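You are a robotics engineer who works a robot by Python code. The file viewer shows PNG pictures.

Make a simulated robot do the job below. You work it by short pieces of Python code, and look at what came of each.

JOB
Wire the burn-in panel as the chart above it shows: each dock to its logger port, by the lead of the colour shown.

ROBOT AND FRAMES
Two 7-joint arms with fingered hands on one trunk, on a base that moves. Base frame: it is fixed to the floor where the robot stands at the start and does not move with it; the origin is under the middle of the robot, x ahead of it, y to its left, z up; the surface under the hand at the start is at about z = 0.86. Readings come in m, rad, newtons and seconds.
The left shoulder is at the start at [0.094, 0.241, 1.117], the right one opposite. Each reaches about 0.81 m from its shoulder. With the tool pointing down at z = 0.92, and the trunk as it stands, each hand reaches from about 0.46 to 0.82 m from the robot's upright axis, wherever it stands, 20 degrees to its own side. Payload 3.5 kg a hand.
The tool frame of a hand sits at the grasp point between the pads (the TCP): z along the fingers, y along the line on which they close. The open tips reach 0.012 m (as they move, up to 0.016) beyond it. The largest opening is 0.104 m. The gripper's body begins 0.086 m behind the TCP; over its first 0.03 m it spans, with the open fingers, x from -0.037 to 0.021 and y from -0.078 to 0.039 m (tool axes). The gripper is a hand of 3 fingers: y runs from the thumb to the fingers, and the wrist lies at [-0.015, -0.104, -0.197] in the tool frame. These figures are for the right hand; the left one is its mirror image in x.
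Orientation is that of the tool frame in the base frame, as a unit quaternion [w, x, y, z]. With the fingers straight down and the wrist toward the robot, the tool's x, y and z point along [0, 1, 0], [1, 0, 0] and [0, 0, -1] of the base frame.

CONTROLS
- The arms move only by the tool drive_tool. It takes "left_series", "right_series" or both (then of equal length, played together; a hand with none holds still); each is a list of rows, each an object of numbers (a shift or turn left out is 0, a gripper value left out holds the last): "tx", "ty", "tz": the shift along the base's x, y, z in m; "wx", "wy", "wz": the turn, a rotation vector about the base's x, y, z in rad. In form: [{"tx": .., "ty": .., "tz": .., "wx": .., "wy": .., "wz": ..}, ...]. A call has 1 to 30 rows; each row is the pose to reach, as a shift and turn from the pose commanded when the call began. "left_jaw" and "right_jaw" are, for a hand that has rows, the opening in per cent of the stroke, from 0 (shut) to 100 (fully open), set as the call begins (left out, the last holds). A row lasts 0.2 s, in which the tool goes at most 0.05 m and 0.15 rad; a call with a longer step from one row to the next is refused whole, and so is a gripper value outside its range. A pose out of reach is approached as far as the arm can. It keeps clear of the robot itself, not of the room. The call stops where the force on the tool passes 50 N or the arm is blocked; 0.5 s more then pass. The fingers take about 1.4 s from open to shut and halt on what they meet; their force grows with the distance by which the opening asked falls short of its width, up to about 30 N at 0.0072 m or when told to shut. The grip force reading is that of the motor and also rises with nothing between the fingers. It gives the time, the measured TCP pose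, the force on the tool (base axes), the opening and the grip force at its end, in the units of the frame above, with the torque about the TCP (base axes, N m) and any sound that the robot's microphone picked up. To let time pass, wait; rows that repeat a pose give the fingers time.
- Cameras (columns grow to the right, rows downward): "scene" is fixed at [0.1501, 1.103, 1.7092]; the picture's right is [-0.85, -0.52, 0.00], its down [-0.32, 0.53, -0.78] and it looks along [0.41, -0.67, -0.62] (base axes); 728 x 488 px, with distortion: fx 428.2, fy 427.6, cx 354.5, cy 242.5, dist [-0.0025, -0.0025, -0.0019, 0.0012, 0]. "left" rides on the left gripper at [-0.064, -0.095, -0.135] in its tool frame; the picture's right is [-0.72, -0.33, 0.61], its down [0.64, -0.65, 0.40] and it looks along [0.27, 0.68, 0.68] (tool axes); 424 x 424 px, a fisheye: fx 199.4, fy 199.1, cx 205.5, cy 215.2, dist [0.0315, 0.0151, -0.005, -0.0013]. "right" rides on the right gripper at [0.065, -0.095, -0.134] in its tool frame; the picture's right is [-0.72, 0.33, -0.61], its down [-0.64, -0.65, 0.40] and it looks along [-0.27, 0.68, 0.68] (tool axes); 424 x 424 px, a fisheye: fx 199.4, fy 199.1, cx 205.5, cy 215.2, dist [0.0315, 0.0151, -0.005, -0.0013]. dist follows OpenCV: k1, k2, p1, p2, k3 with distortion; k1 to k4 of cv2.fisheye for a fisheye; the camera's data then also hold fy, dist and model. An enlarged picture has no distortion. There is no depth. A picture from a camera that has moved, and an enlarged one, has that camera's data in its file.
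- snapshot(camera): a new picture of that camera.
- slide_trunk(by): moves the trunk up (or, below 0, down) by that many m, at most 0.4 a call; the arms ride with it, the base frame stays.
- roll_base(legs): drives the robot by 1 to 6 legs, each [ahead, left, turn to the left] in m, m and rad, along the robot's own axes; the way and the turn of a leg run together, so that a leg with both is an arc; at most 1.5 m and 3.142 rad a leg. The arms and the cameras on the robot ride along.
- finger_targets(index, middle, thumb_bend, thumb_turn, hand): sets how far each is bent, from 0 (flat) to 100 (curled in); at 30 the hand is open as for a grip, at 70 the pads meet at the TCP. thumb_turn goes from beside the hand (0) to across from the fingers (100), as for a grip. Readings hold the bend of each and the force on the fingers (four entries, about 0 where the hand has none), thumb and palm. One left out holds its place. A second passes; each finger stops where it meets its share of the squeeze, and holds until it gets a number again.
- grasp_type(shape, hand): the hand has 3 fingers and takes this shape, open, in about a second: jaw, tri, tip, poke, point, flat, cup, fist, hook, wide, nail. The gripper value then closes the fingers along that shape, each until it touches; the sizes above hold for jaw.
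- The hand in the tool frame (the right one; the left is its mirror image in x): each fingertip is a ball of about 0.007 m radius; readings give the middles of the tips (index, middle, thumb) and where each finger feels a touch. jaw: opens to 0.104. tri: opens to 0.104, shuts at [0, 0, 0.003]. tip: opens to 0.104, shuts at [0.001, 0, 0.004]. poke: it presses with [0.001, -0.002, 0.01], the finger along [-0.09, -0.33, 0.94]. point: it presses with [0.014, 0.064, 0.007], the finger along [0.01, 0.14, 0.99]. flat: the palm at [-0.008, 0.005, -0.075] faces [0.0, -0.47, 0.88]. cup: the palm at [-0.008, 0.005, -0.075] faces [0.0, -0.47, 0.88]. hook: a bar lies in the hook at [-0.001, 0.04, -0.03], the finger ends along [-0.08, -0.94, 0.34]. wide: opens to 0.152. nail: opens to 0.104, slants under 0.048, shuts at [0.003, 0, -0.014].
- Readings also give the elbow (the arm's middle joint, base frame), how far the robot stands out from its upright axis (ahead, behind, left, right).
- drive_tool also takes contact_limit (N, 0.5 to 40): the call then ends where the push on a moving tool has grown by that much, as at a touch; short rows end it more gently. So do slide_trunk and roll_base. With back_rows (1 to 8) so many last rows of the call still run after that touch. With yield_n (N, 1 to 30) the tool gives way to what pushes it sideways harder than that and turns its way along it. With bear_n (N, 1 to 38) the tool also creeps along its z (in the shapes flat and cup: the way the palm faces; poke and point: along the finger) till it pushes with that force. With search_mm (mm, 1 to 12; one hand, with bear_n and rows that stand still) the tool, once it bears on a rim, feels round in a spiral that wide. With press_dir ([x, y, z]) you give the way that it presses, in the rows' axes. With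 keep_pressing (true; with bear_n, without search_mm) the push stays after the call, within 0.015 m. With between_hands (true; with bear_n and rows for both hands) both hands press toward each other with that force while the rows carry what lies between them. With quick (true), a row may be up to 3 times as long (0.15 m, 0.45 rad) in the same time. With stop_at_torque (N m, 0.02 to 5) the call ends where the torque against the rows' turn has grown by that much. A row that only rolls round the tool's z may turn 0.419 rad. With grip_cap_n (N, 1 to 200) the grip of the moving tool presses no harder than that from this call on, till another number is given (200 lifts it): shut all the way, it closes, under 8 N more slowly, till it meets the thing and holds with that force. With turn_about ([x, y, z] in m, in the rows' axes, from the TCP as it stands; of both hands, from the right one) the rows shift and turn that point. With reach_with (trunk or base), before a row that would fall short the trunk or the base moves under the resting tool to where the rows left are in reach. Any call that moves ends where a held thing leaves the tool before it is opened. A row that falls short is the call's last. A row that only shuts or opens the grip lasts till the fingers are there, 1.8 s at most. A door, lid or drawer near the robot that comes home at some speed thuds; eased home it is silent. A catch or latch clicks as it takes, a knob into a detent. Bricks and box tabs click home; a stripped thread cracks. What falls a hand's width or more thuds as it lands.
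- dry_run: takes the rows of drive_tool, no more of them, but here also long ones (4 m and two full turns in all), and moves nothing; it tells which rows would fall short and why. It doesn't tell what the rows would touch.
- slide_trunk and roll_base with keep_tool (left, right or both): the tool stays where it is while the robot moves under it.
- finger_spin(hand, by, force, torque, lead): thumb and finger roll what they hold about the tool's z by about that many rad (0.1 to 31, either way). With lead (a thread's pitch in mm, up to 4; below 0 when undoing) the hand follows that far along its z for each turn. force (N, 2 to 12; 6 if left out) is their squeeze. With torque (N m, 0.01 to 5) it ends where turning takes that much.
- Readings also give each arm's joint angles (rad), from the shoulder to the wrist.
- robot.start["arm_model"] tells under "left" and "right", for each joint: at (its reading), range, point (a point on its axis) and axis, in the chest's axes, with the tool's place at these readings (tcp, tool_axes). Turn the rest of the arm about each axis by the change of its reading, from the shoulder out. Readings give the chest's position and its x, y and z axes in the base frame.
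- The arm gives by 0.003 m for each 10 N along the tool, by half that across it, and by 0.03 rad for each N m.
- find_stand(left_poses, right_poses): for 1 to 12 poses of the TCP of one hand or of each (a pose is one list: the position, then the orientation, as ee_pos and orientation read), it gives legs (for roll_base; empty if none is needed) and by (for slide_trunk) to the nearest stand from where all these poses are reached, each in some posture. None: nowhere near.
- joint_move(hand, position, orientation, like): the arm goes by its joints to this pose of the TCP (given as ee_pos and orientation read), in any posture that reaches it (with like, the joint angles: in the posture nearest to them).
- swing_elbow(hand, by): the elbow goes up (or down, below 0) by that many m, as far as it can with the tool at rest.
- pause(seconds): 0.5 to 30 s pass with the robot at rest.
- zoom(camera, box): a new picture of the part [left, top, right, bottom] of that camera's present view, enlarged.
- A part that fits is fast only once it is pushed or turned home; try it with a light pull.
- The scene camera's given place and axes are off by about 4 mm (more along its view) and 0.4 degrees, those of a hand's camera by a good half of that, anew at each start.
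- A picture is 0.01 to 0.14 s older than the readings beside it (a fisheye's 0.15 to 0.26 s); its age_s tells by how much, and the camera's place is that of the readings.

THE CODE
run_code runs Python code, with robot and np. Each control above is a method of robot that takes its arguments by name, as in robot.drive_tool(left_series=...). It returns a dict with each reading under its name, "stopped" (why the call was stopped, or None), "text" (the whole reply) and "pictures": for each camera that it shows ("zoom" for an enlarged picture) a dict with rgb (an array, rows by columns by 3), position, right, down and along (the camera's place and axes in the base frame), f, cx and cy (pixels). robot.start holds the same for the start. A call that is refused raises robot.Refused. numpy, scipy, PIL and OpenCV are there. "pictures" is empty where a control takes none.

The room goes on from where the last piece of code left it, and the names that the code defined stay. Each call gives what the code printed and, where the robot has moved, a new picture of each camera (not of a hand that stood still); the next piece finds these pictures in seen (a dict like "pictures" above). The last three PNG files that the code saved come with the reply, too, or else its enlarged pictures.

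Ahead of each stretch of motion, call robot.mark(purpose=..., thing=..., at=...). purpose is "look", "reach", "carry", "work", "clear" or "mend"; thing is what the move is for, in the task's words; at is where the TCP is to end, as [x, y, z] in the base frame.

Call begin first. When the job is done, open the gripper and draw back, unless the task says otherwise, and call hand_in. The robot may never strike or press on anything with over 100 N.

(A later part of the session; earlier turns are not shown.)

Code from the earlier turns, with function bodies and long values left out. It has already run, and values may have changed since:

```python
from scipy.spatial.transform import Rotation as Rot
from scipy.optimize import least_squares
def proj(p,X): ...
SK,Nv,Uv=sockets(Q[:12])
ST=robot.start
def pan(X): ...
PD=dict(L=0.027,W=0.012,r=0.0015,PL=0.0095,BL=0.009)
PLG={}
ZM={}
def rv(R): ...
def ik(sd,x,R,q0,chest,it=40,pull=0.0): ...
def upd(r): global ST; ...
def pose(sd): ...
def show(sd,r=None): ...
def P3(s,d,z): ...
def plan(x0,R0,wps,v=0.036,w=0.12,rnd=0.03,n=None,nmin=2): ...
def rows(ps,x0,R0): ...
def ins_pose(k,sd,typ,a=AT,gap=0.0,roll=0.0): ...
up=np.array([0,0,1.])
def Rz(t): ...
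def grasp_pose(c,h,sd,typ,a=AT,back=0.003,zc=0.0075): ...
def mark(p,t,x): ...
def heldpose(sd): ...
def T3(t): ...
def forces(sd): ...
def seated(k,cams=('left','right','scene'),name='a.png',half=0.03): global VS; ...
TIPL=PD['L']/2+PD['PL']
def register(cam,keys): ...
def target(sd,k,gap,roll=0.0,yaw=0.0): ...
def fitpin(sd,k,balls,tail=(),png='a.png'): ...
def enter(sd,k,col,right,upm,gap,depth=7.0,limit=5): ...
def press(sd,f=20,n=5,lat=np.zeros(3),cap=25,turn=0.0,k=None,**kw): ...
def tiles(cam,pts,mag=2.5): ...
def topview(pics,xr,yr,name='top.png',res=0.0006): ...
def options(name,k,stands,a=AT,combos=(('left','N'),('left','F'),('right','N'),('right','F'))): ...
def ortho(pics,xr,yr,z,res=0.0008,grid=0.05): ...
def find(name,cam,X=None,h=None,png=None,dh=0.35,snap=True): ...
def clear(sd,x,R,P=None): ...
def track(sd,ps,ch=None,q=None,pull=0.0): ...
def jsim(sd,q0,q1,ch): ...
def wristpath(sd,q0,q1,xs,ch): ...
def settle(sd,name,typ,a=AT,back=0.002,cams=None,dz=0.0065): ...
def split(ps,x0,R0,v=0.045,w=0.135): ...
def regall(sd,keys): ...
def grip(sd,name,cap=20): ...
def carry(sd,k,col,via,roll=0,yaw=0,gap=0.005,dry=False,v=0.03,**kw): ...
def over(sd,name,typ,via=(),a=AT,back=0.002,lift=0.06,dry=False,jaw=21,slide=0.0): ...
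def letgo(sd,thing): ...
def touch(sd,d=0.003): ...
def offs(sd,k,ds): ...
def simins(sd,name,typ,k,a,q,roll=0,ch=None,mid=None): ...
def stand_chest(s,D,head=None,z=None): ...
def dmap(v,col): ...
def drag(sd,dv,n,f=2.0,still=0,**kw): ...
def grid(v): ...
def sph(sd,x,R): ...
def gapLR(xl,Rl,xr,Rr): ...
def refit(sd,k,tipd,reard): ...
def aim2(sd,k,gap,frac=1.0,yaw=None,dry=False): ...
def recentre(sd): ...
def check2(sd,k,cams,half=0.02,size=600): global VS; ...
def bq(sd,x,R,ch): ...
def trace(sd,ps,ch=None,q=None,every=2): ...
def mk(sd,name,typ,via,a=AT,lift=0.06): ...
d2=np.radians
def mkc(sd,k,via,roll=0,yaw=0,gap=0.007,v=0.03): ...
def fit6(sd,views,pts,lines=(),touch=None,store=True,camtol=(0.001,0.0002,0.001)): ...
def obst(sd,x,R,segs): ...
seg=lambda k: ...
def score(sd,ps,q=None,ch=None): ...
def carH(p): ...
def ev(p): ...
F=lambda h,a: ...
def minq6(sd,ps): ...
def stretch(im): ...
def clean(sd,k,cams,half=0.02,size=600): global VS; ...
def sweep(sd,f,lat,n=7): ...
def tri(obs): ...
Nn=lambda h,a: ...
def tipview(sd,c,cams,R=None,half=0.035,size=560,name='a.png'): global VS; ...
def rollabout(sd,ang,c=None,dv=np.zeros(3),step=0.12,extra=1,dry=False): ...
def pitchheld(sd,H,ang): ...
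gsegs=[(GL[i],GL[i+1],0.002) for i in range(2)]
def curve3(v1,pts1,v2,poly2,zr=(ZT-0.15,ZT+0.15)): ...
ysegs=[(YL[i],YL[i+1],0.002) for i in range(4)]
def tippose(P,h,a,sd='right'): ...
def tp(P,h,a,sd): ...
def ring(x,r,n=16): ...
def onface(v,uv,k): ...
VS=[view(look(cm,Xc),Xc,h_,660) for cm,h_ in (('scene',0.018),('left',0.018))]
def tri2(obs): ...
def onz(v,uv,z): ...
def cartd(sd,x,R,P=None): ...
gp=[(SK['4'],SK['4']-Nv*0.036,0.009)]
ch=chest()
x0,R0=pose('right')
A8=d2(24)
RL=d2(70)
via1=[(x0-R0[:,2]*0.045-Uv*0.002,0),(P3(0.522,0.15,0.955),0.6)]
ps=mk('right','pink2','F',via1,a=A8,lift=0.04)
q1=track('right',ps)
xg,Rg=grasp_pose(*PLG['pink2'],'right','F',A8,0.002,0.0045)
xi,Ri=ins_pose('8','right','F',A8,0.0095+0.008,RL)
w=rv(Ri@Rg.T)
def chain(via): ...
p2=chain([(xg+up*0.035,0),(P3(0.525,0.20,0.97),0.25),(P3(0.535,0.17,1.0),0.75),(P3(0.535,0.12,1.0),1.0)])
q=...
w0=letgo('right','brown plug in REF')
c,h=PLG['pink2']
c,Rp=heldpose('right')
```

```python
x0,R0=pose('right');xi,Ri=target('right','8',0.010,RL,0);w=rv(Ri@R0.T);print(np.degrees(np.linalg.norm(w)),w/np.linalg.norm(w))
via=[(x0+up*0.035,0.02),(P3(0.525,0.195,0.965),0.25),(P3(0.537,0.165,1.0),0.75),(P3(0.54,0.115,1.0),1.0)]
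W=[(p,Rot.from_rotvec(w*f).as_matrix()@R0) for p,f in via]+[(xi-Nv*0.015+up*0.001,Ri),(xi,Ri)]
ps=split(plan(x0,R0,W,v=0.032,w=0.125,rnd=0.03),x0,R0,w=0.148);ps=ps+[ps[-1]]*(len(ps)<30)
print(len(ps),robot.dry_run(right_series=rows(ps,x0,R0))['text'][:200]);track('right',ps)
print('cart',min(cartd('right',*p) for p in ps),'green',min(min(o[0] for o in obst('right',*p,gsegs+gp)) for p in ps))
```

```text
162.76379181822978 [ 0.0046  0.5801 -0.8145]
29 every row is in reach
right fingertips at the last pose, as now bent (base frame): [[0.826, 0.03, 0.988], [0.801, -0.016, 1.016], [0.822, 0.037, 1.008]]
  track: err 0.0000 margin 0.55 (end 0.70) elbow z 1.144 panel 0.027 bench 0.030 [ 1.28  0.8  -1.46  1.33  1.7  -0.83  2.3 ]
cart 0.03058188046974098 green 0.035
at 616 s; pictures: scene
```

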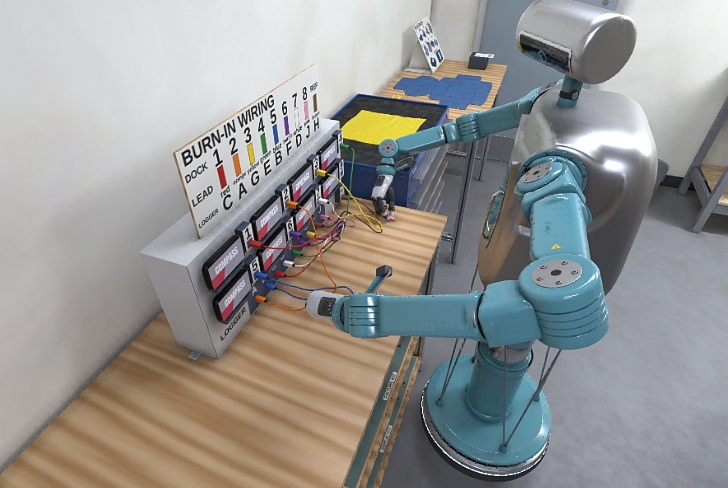

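```python
mark('carry','pink lead to dock 8',target('right','8',-PD['PL'],RL,0)[0])
upd(robot.drive_tool(right_series=rows(ps,x0,R0)));show('right');forces('right');print(ST['right_wrist_torque'])
register('right',['8','R'])
clean('right','8',('right','scene','left'),half=0.03,size=660)
```

```text
right t 621.7 stop: None | tcp [0.8226 0.0312 0.998 ] pan [0.5396 0.0628 0.0969] F [-0.5, -0.2, 0.2] w 0.0058 grip 19.9 
   q [1.257, 0.792, -1.426, 1.323, 1.689, -0.846, 2.292] elbow [0.5279, -0.2685, 1.2156]
   force right 0.1 out 0.5 up 0.2 [19.4, 0.0, 0.0, 0.1, 19.1, 0.1] [0.0007, 0.0099, 0.0037] [-0.0004, -0.0119, 0.0032]
[-0.02, 0.04, 0.0]
  register right none
   pin tip: right -1.4, gap 11.2, up 1.2 mm; axis right -0.1 up -0.2 deg
   model tip [array([411., 320.]), array([254., 314.]), array([257., 320.])] socket [array([533., 324.]), array([148., 295.]), array([157., 313.])]
at 622 s; pictures: scene, right, a.png
```

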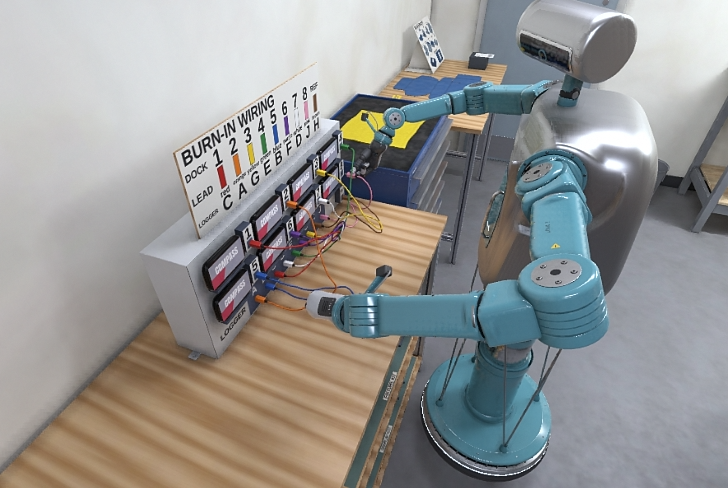

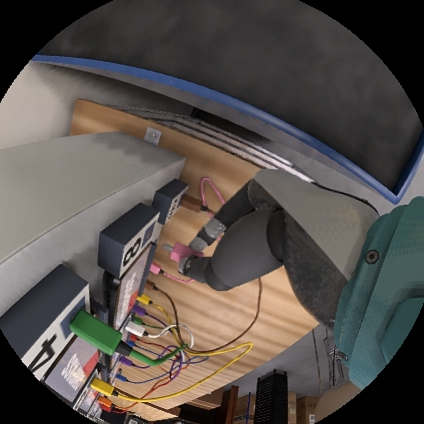

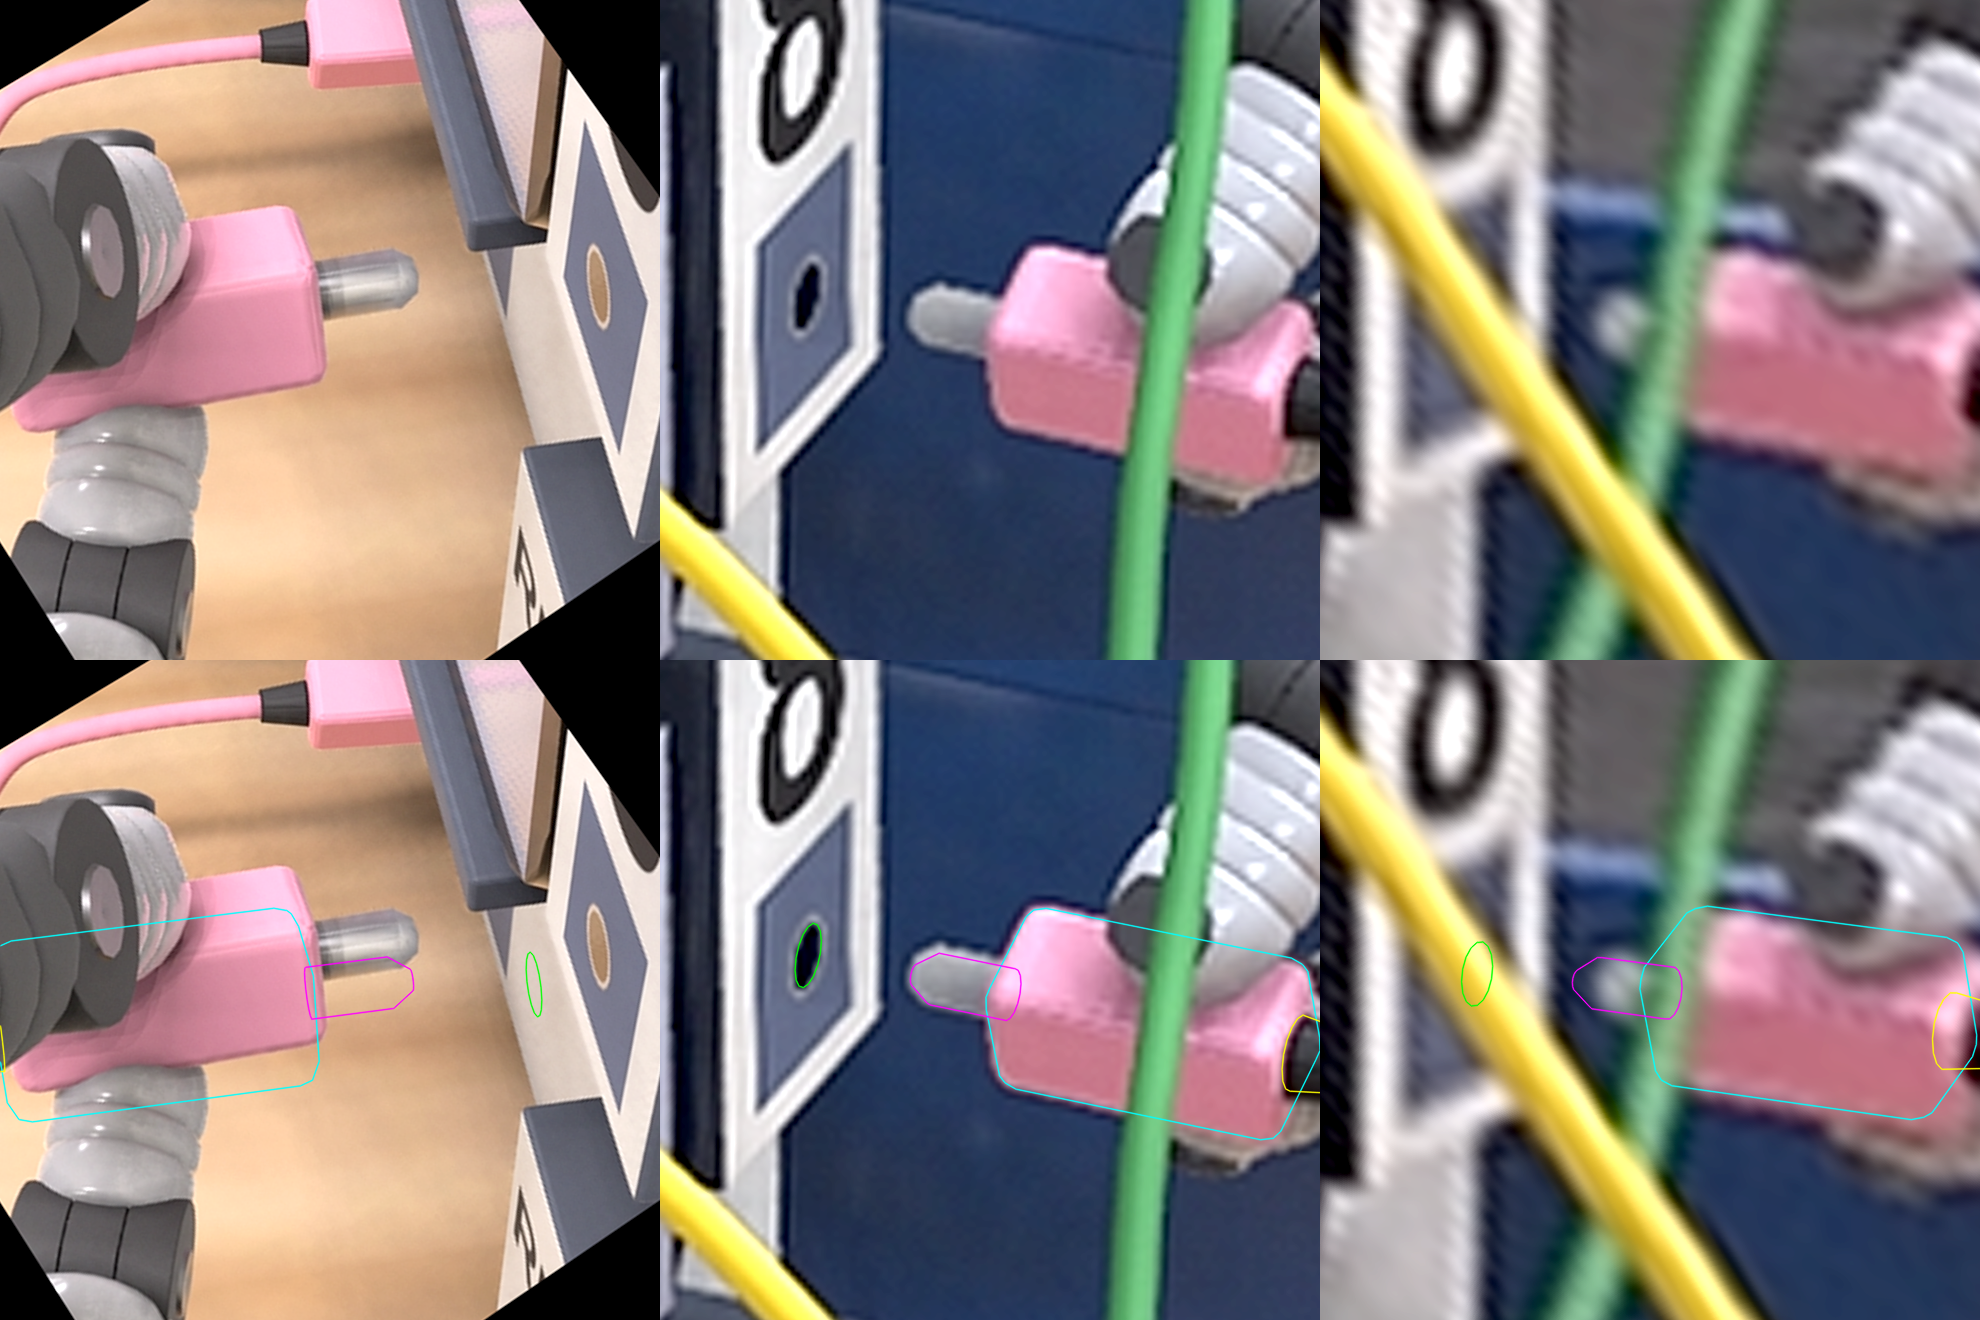

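```python
def jac(v,X): return np.stack([(proj(v,X+d*0.001)-proj(v,X)) for d in (Uv,up,-Nv)],1)
c,Rp=heldpose('right');tip=c+Rp[:,0]*TIPL
for v in VS: print(jac(v,tip).round(1).tolist(),pan(v['position']).round(3))
def rel(obs):
    "obs: (view, tip px, socket px)"
    f=lambda t:np.concatenate([(proj(v,SK['8']+(Uv*t[0]+up*t[1]-Nv*t[2])/1000)-proj(v,SK['8']))-(np.array(a)-np.array(b)) for v,a,b in obs])
    s=least_squares(f,np.array([0,0,10.]));print('right, up, gap',s.x.round(1),'res',s.fun.round(1));return s.x
rel([(VS[0],(418,275),(598,287)),(VS[1],(249,311),(147,296))])
VS0=VS
tipview('right',(c+SK['8'])/2,('right','scene','left'),None,half=0.05,size=660)
for v in VS: print([proj(v,SK['8']+Uv*a*0.011+up*b*0.011).round() for a,b in ((-1,1),(1,1),(1,-1),(-1,-1))])
```

```text
[[2.1, 0.3, -10.8], [8.4, -7.0, 1.4]] [0.647 0.06  0.239]
[[4.3, -0.0, 10.1], [-4.9, -9.6, 2.1]] [-0.638  0.54   0.814]
[[5.1, -0.0, 9.7], [-2.6, -10.5, 1.4]] [-0.103  0.37   0.298]
right, up, gap [-3.4  2.3 14.1] res [ 23.3 -12.6  24.6   9.6]
[array([431., 219.]), array([466., 331.]), array([454., 420.]), array([422., 312.])]
[array([197., 279.]), array([255., 214.]), array([256., 340.]), array([198., 405.])]
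[array([196., 266.]), array([265., 233.]), array([266., 370.]), array([197., 406.])]
at 622 s; pictures: a.png
```

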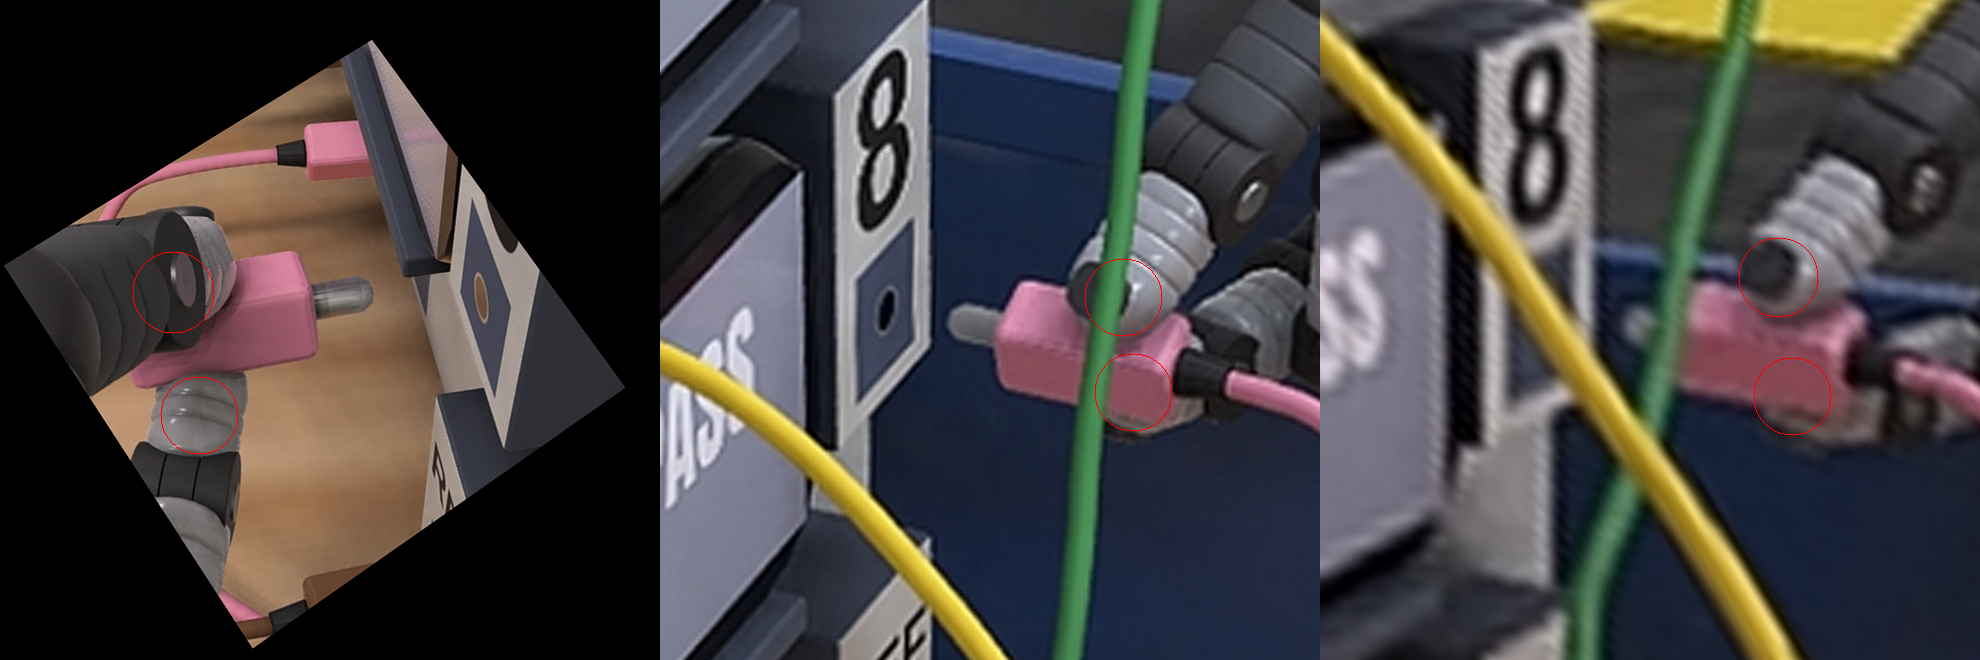

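```python
upd(robot.pause(seconds=0.5));show('right');forces('right')
clean('right','8',('right','scene','left'),half=0.03,size=660)
```

```text
right t 622.2 stop: None | tcp [0.8222 0.0312 0.9981] pan [0.5395 0.0632 0.097 ] F [0.1, -0.2, -0.9] w 0.0058 grip 20.1 
   q [1.257, 0.794, -1.428, 1.328, 1.686, -0.843, 2.297] elbow [0.5284, -0.2687, 1.213]
   force right 0.2 out -0.1 up -0.9 [19.3, 0.1, 0.1, 0.1, 19.2, 0.0] [0.0007, 0.0099, 0.0037] [-0.0004, -0.0119, 0.0032]
   pin tip: right -1.5, gap 11.6, up 1.3 mm; axis right -0.1 up -0.1 deg
   model tip [array([411., 319.]), array([254., 314.]), array([257., 320.])] socket [array([537., 324.]), array([144., 295.]), array([153., 314.])]
at 622 s; pictures: scene, a.png
```

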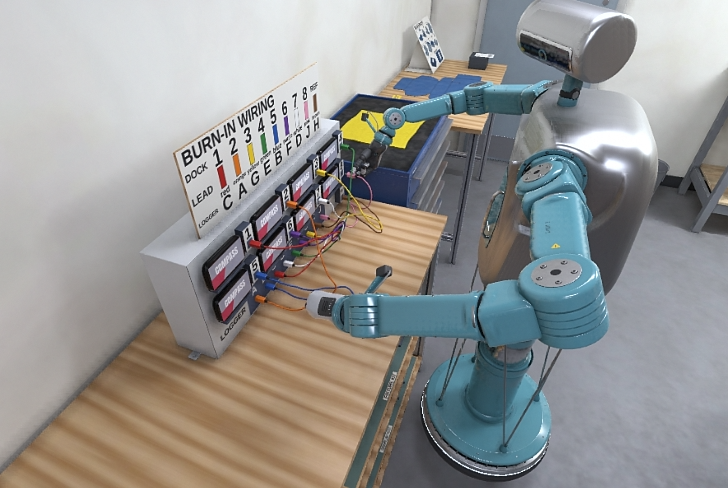

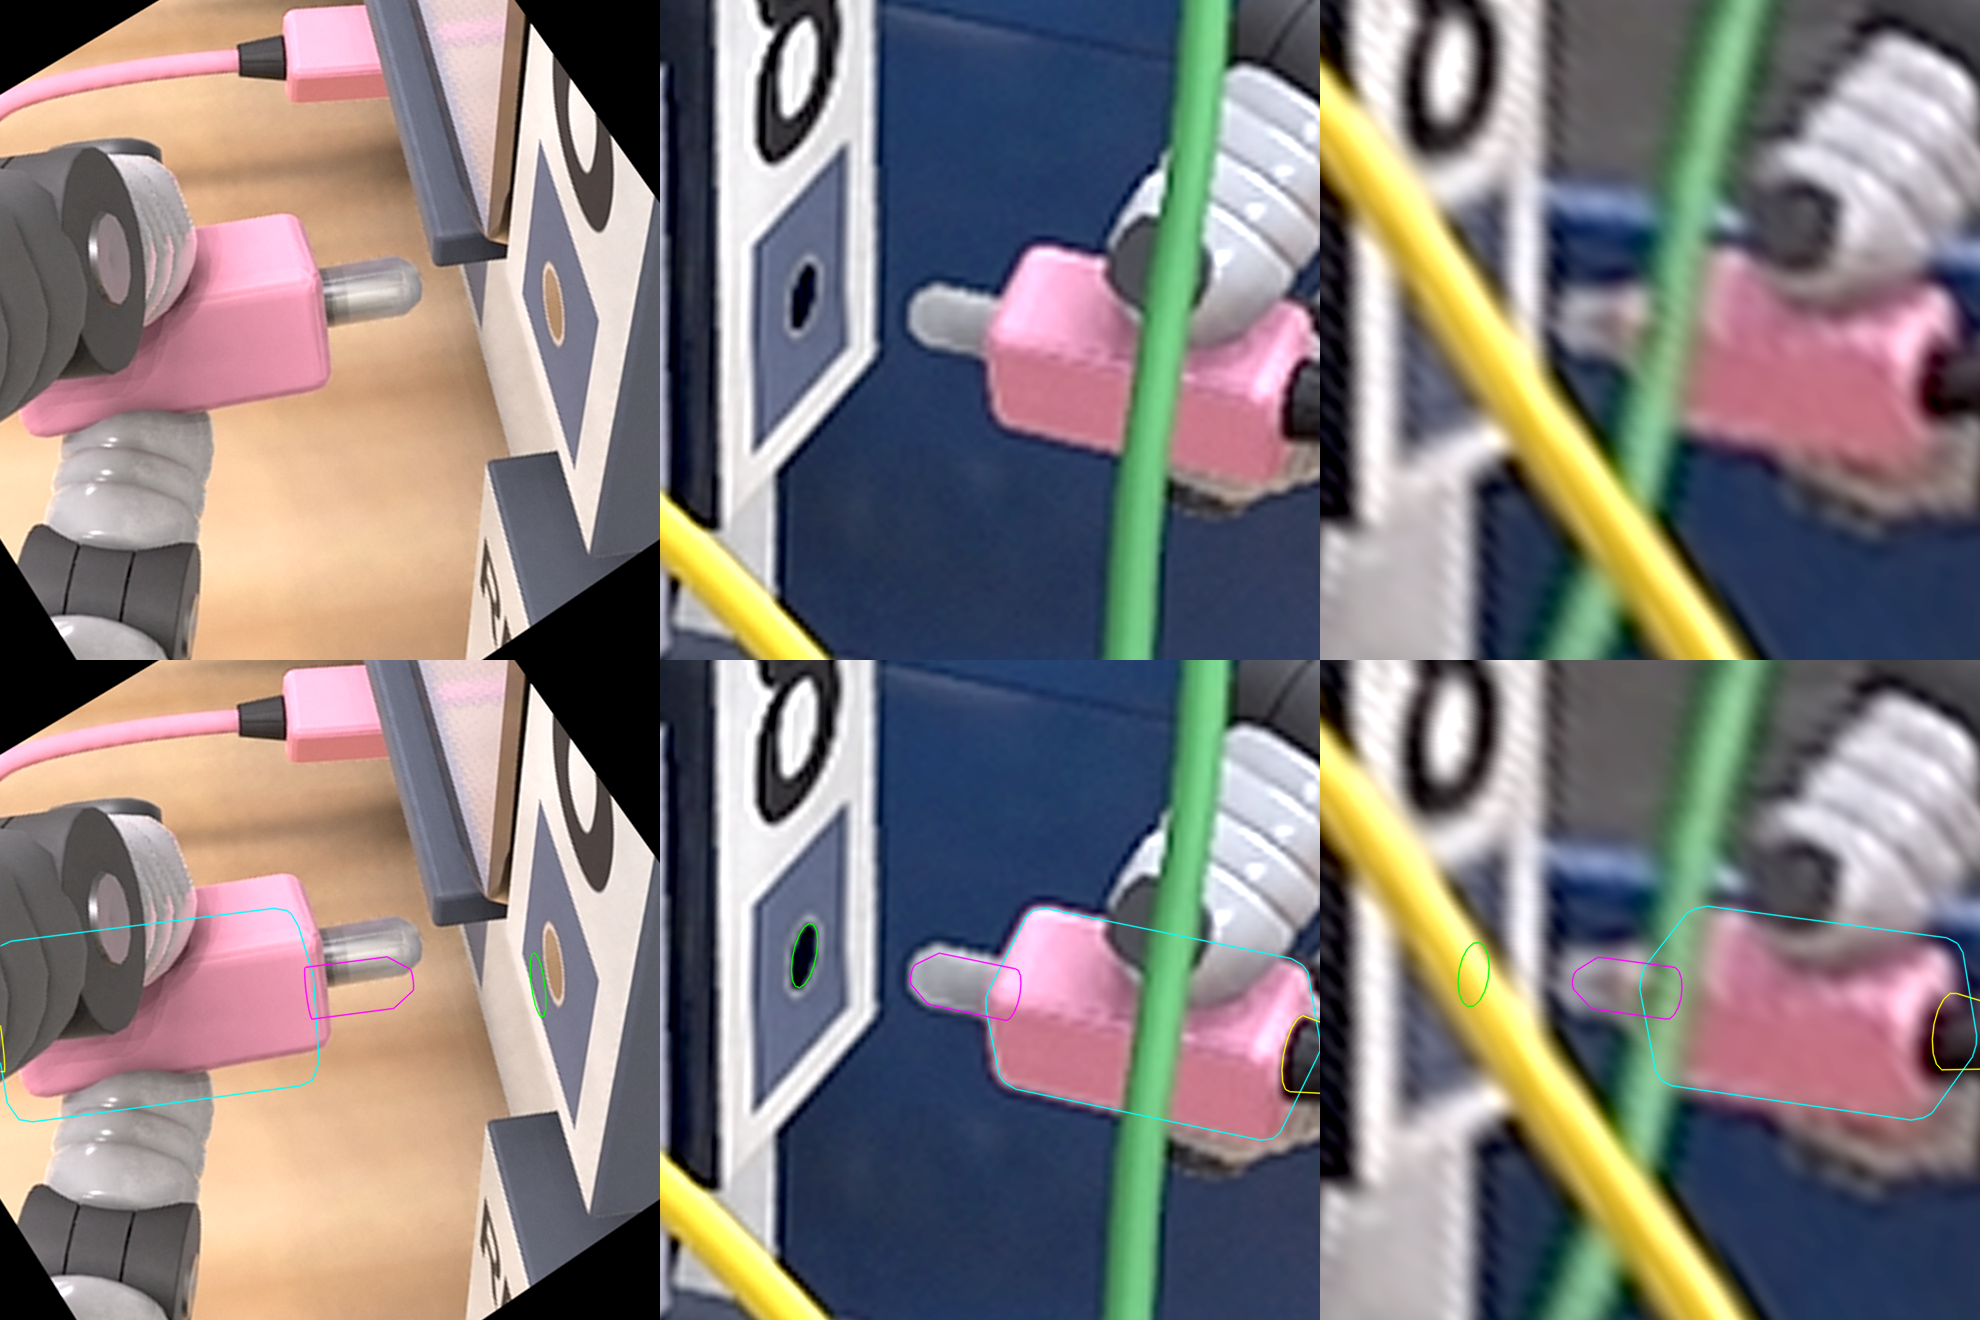

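```python
rel([(VS[0],(422,283),(554,303)),(VS[1],(249,312),(143,296))])
so=np.array([554-537,303-324])
r_=refit('right','8',[np.array([422-411,283-319])-so,np.array([249-254+1,312-314-1]),None],[np.array([7,-25])-so,np.array([2,2]),None])
```

```text
right, up, gap [-2.6  2.2 11.8] res [ 1.2 -0.7  1.3  0.5]
   res [-0.  -0.2  0.9 -0.1  0.7  0.2 -0.  -0.1]
   pin tip: right -2.6, gap 12.0, up 2.2 mm; axis right -1.2 up 1.1 deg
at 622 s; pictures: none, as the robot has not moved
```

```python
aim2('right','8',0.0025,1.0,yaw=0)
clean('right','8',('right','scene','left'),half=0.03,size=660)
```

```text
right t 622.9 stop: None | tcp [0.8334 0.0289 0.9938] pan [0.5438 0.0526 0.0927] F [0.4, -0.1, -0.1] w 0.0058 grip 20.1 
   q [1.26, 0.763, -1.422, 1.265, 1.698, -0.86, 2.288] elbow [0.5352, -0.2595, 1.2142]
   force right 0.2 out -0.4 up -0.1 [19.2, 0.0, 0.1, 0.0, 19.2, 0.0] [0.0007, 0.0099, 0.0037] [-0.0004, -0.0119, 0.0032]
   pin tip: right 2.2, gap 1.2, up -2.5 mm; axis right 0.1 up 0.2 deg
   pin tip: right 2.2, gap 1.2, up -2.5 mm; axis right 0.1 up 0.2 deg
   model tip [array([411., 319.]), array([255., 314.]), array([258., 319.])] socket [array([420., 281.]), array([233., 298.]), array([234., 297.])]
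at 623 s; pictures: scene, right, a.png
```

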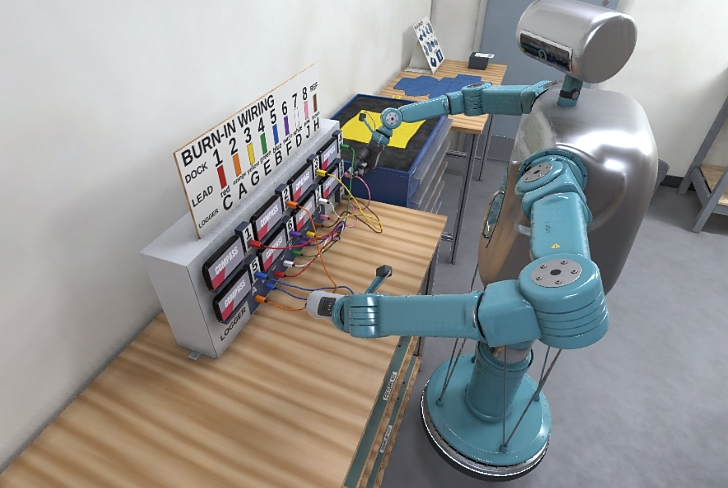

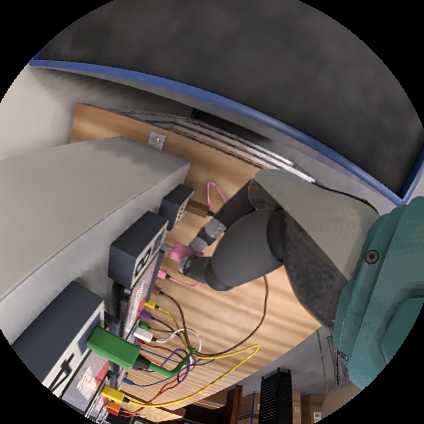

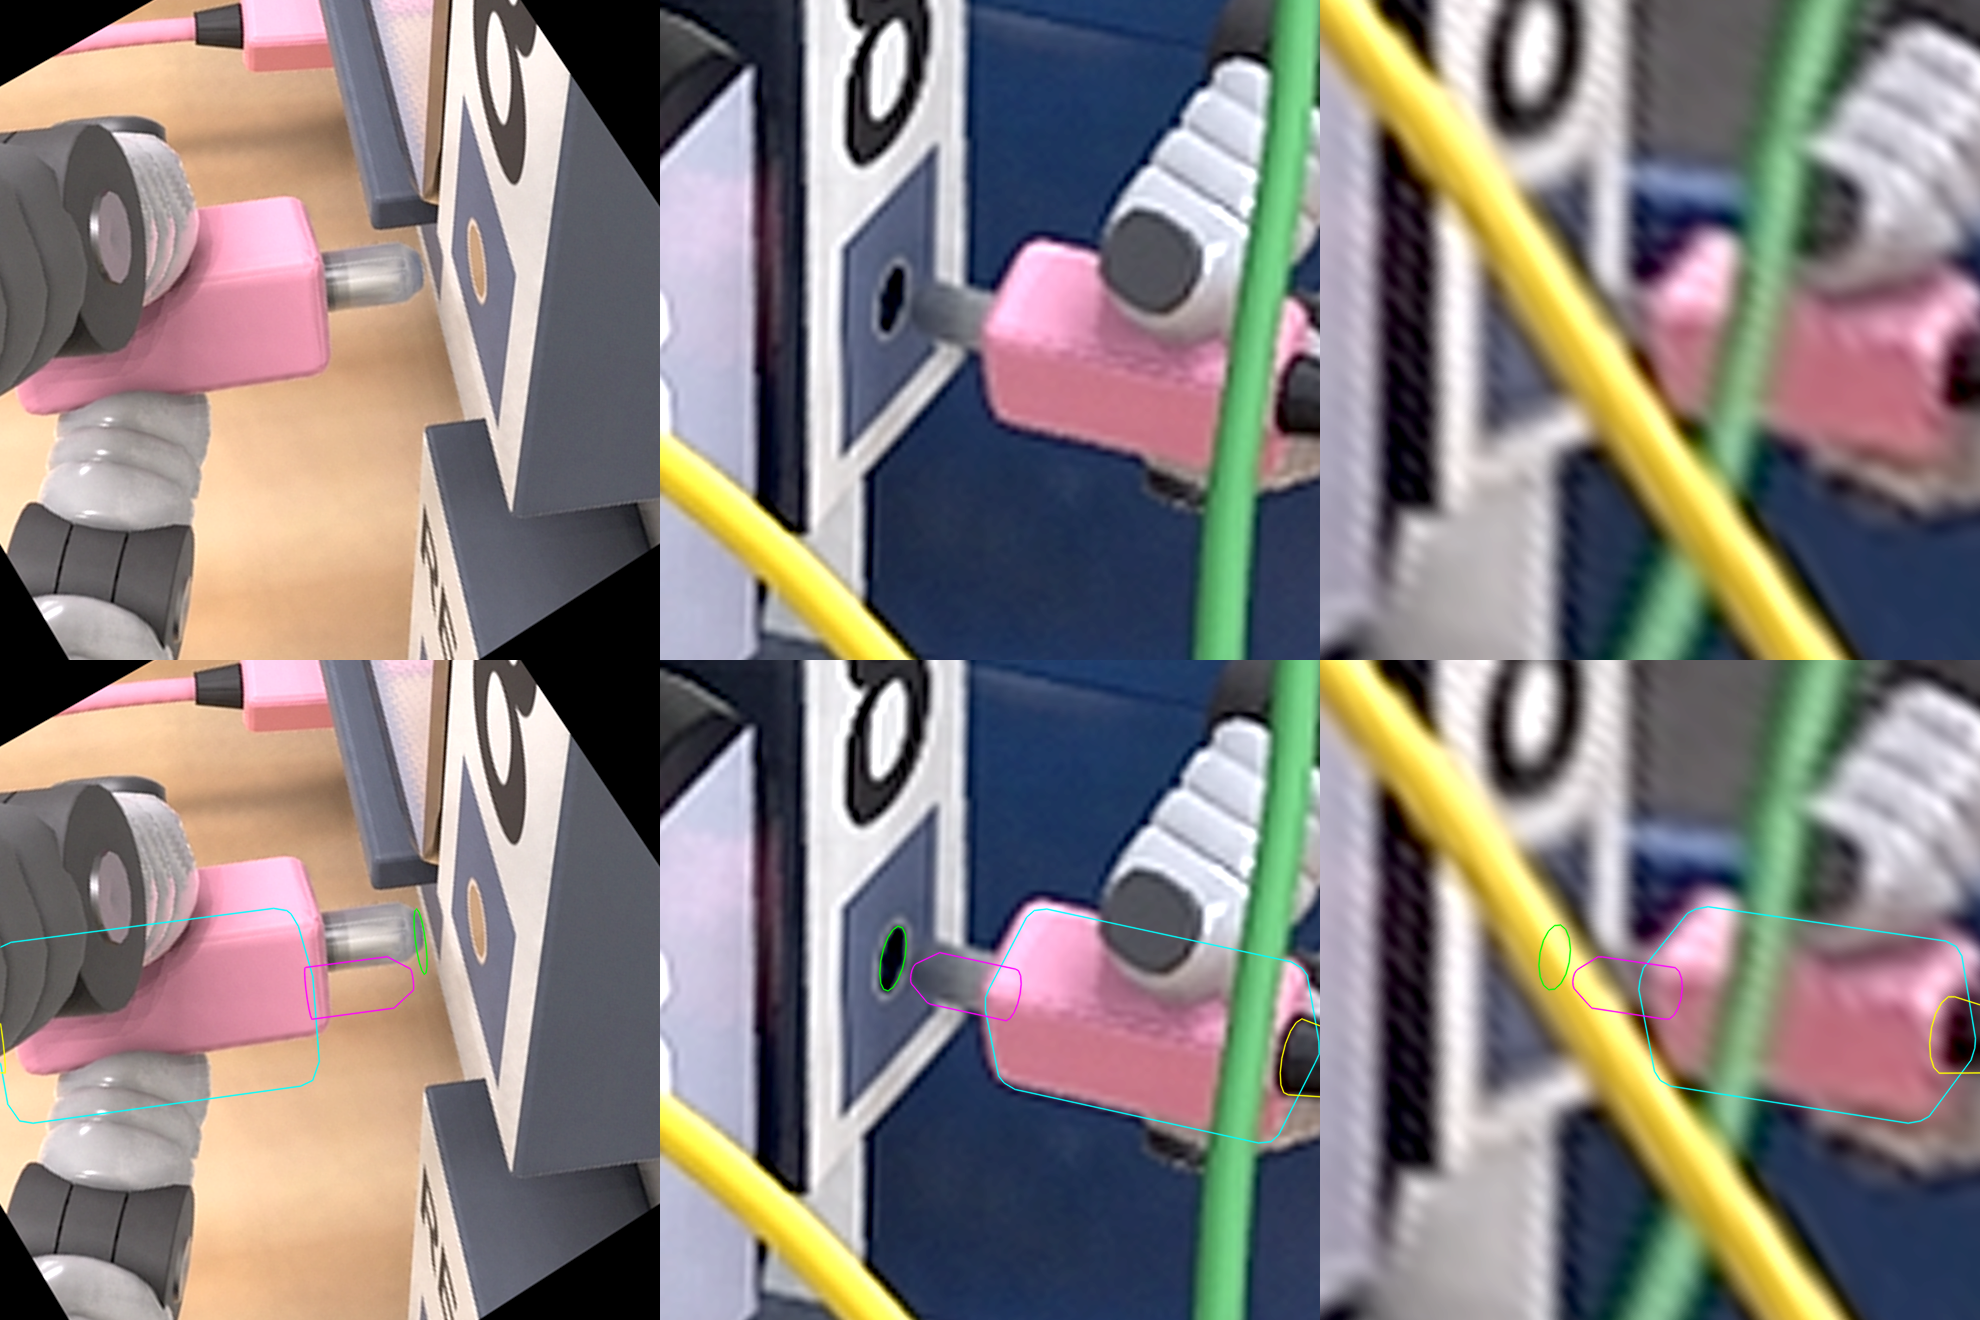

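```python
upd(robot.pause(seconds=0.5));show('right');forces('right')
clean('right','8',('right','scene','left'),half=0.022,size=660)
```

```text
right t 623.4 stop: None | tcp [0.8332 0.0289 0.9937] pan [0.5437 0.0528 0.0926] F [-0.2, 0.4, 0.1] w 0.0058 grip 19.6 
   q [1.26, 0.763, -1.422, 1.267, 1.696, -0.86, 2.29] elbow [0.5352, -0.2595, 1.2142]
   force right -0.4 out 0.1 up 0.1 [19.3, 0.0, 0.0, 0.0, 19.2, 0.1] [0.0007, 0.0099, 0.0037] [-0.0004, -0.0119, 0.0032]
   pin tip: right 2.2, gap 1.4, up -2.6 mm; axis right 0.1 up 0.2 deg
   model tip [array([440., 315.]), array([227., 308.]), array([231., 315.])] socket [array([456., 262.]), array([195., 284.]), array([197., 283.])]
at 623 s; pictures: scene, a.png
```

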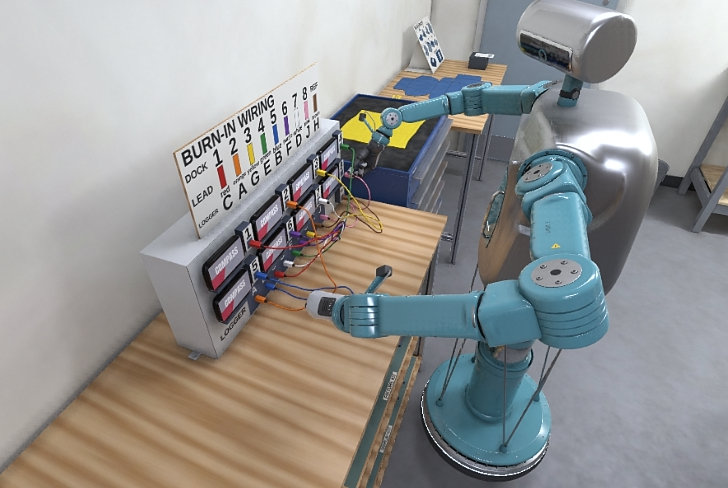

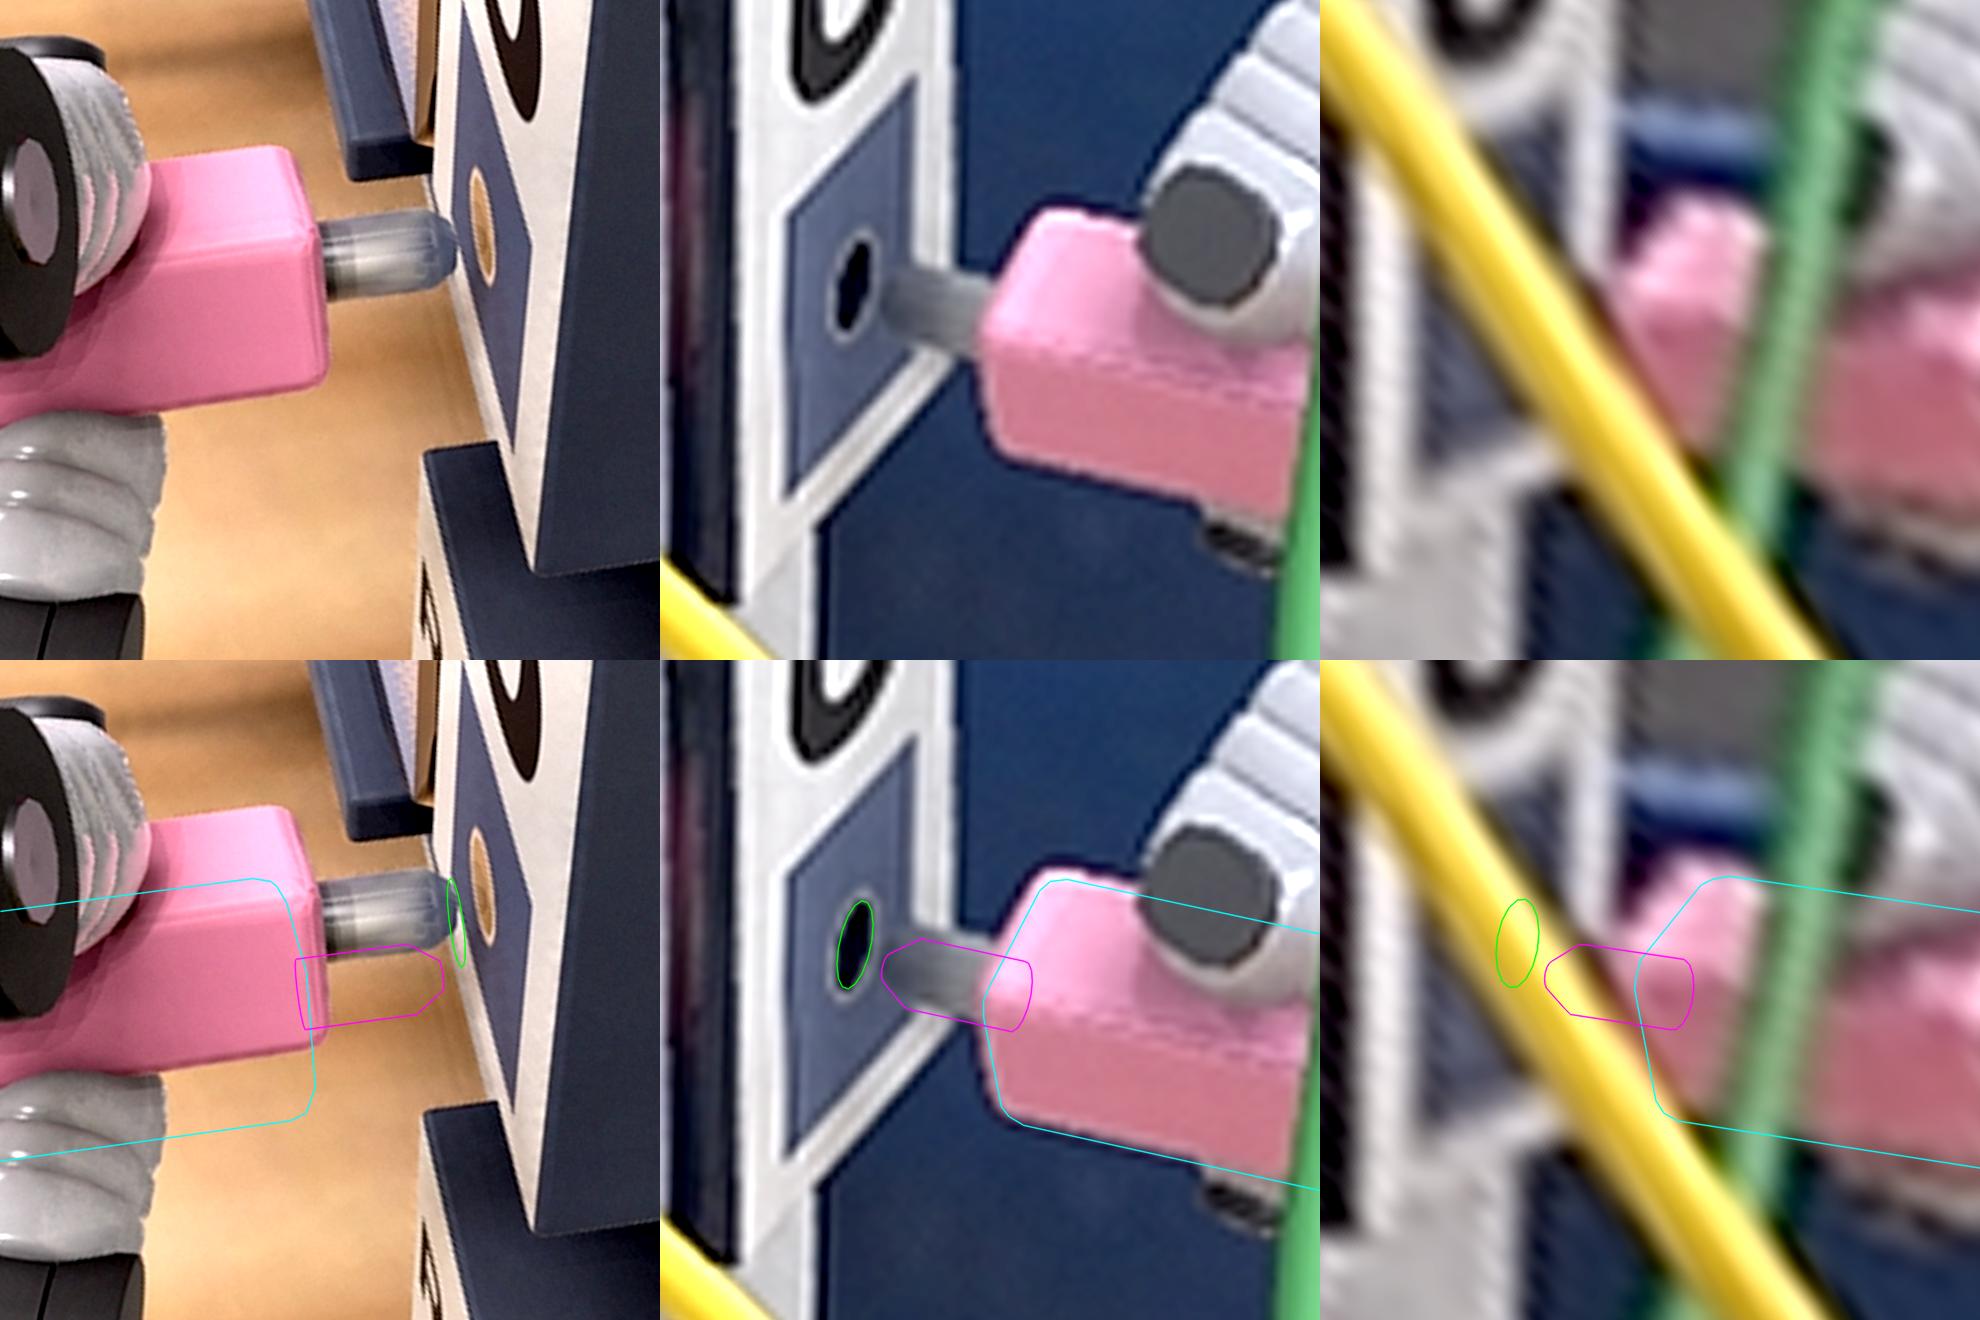

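```python
t_=rel([(VS[0],(457,245),(483,226)),(VS[1],(222,303),(195,285))])
offs('right','8',[np.array([457-440,245-315])-np.array([483-456,226-262]),np.array([222-227,303-308-1]),None])
lat=-Uv*(t_[0]+0.3)/1000-up*(t_[1]-0.4)/1000
x0=pose('right')[0];mark('work','press the pink plug into dock 8',x0+lat+Nv*0.0115)
upd(robot.drive_tool(right_series=[T3(lat+Nv*d) for d in (0,0.002,0.005,0.008)],contact_limit=5));show('right');forces('right')
print('depth',(pose('right')[0]-x0)@Nv*1000-t_[2])
clean('right','8',('right','scene','left'),half=0.022,size=660)
```

```text
right, up, gap [ 0.4 -1.2  1.8] res [ 0.1 -0.   0.1  0. ]
   res [-0.1  0.1 -0.1 -0. ]
   pin tip: right 0.4, gap 1.8, up -1.1 mm; axis right 0.1 up 0.2 deg
right t 625.1 stop: stopped in row 4 (right hand): the force on the tool changed by as much as was asked; the commanded pose now lies on the row's line, as far along as the tool got | tcp [0.8389 0.0312 0.9956] pan [0.5425 0.0467 0.0945] F [-3.1, -0.4, -1.1] w 0.0057 grip 19.8 
   q [1.264, 0.742, -1.414, 1.23, 1.705, -0.873, 2.271] elbow [0.5374, -0.2553, 1.2132]
   force right -0.1 out 3.1 up -1.1 [19.4, 0.0, 0.0, 0.1, 19.1, 0.1] [0.0007, 0.0099, 0.0037] [-0.0004, -0.0119, 0.0032]
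depth 4.212877656843443
   pin tip: right -0.9, gap -4.2, up 0.8 mm; axis right -0.1 up 0.2 deg
   model tip [array([440., 315.]), array([227., 308.]), array([231., 315.])] socket [array([381., 341.]), array([291., 324.]), array([293., 331.])]
at 625 s; pictures: scene, right, a.png
```

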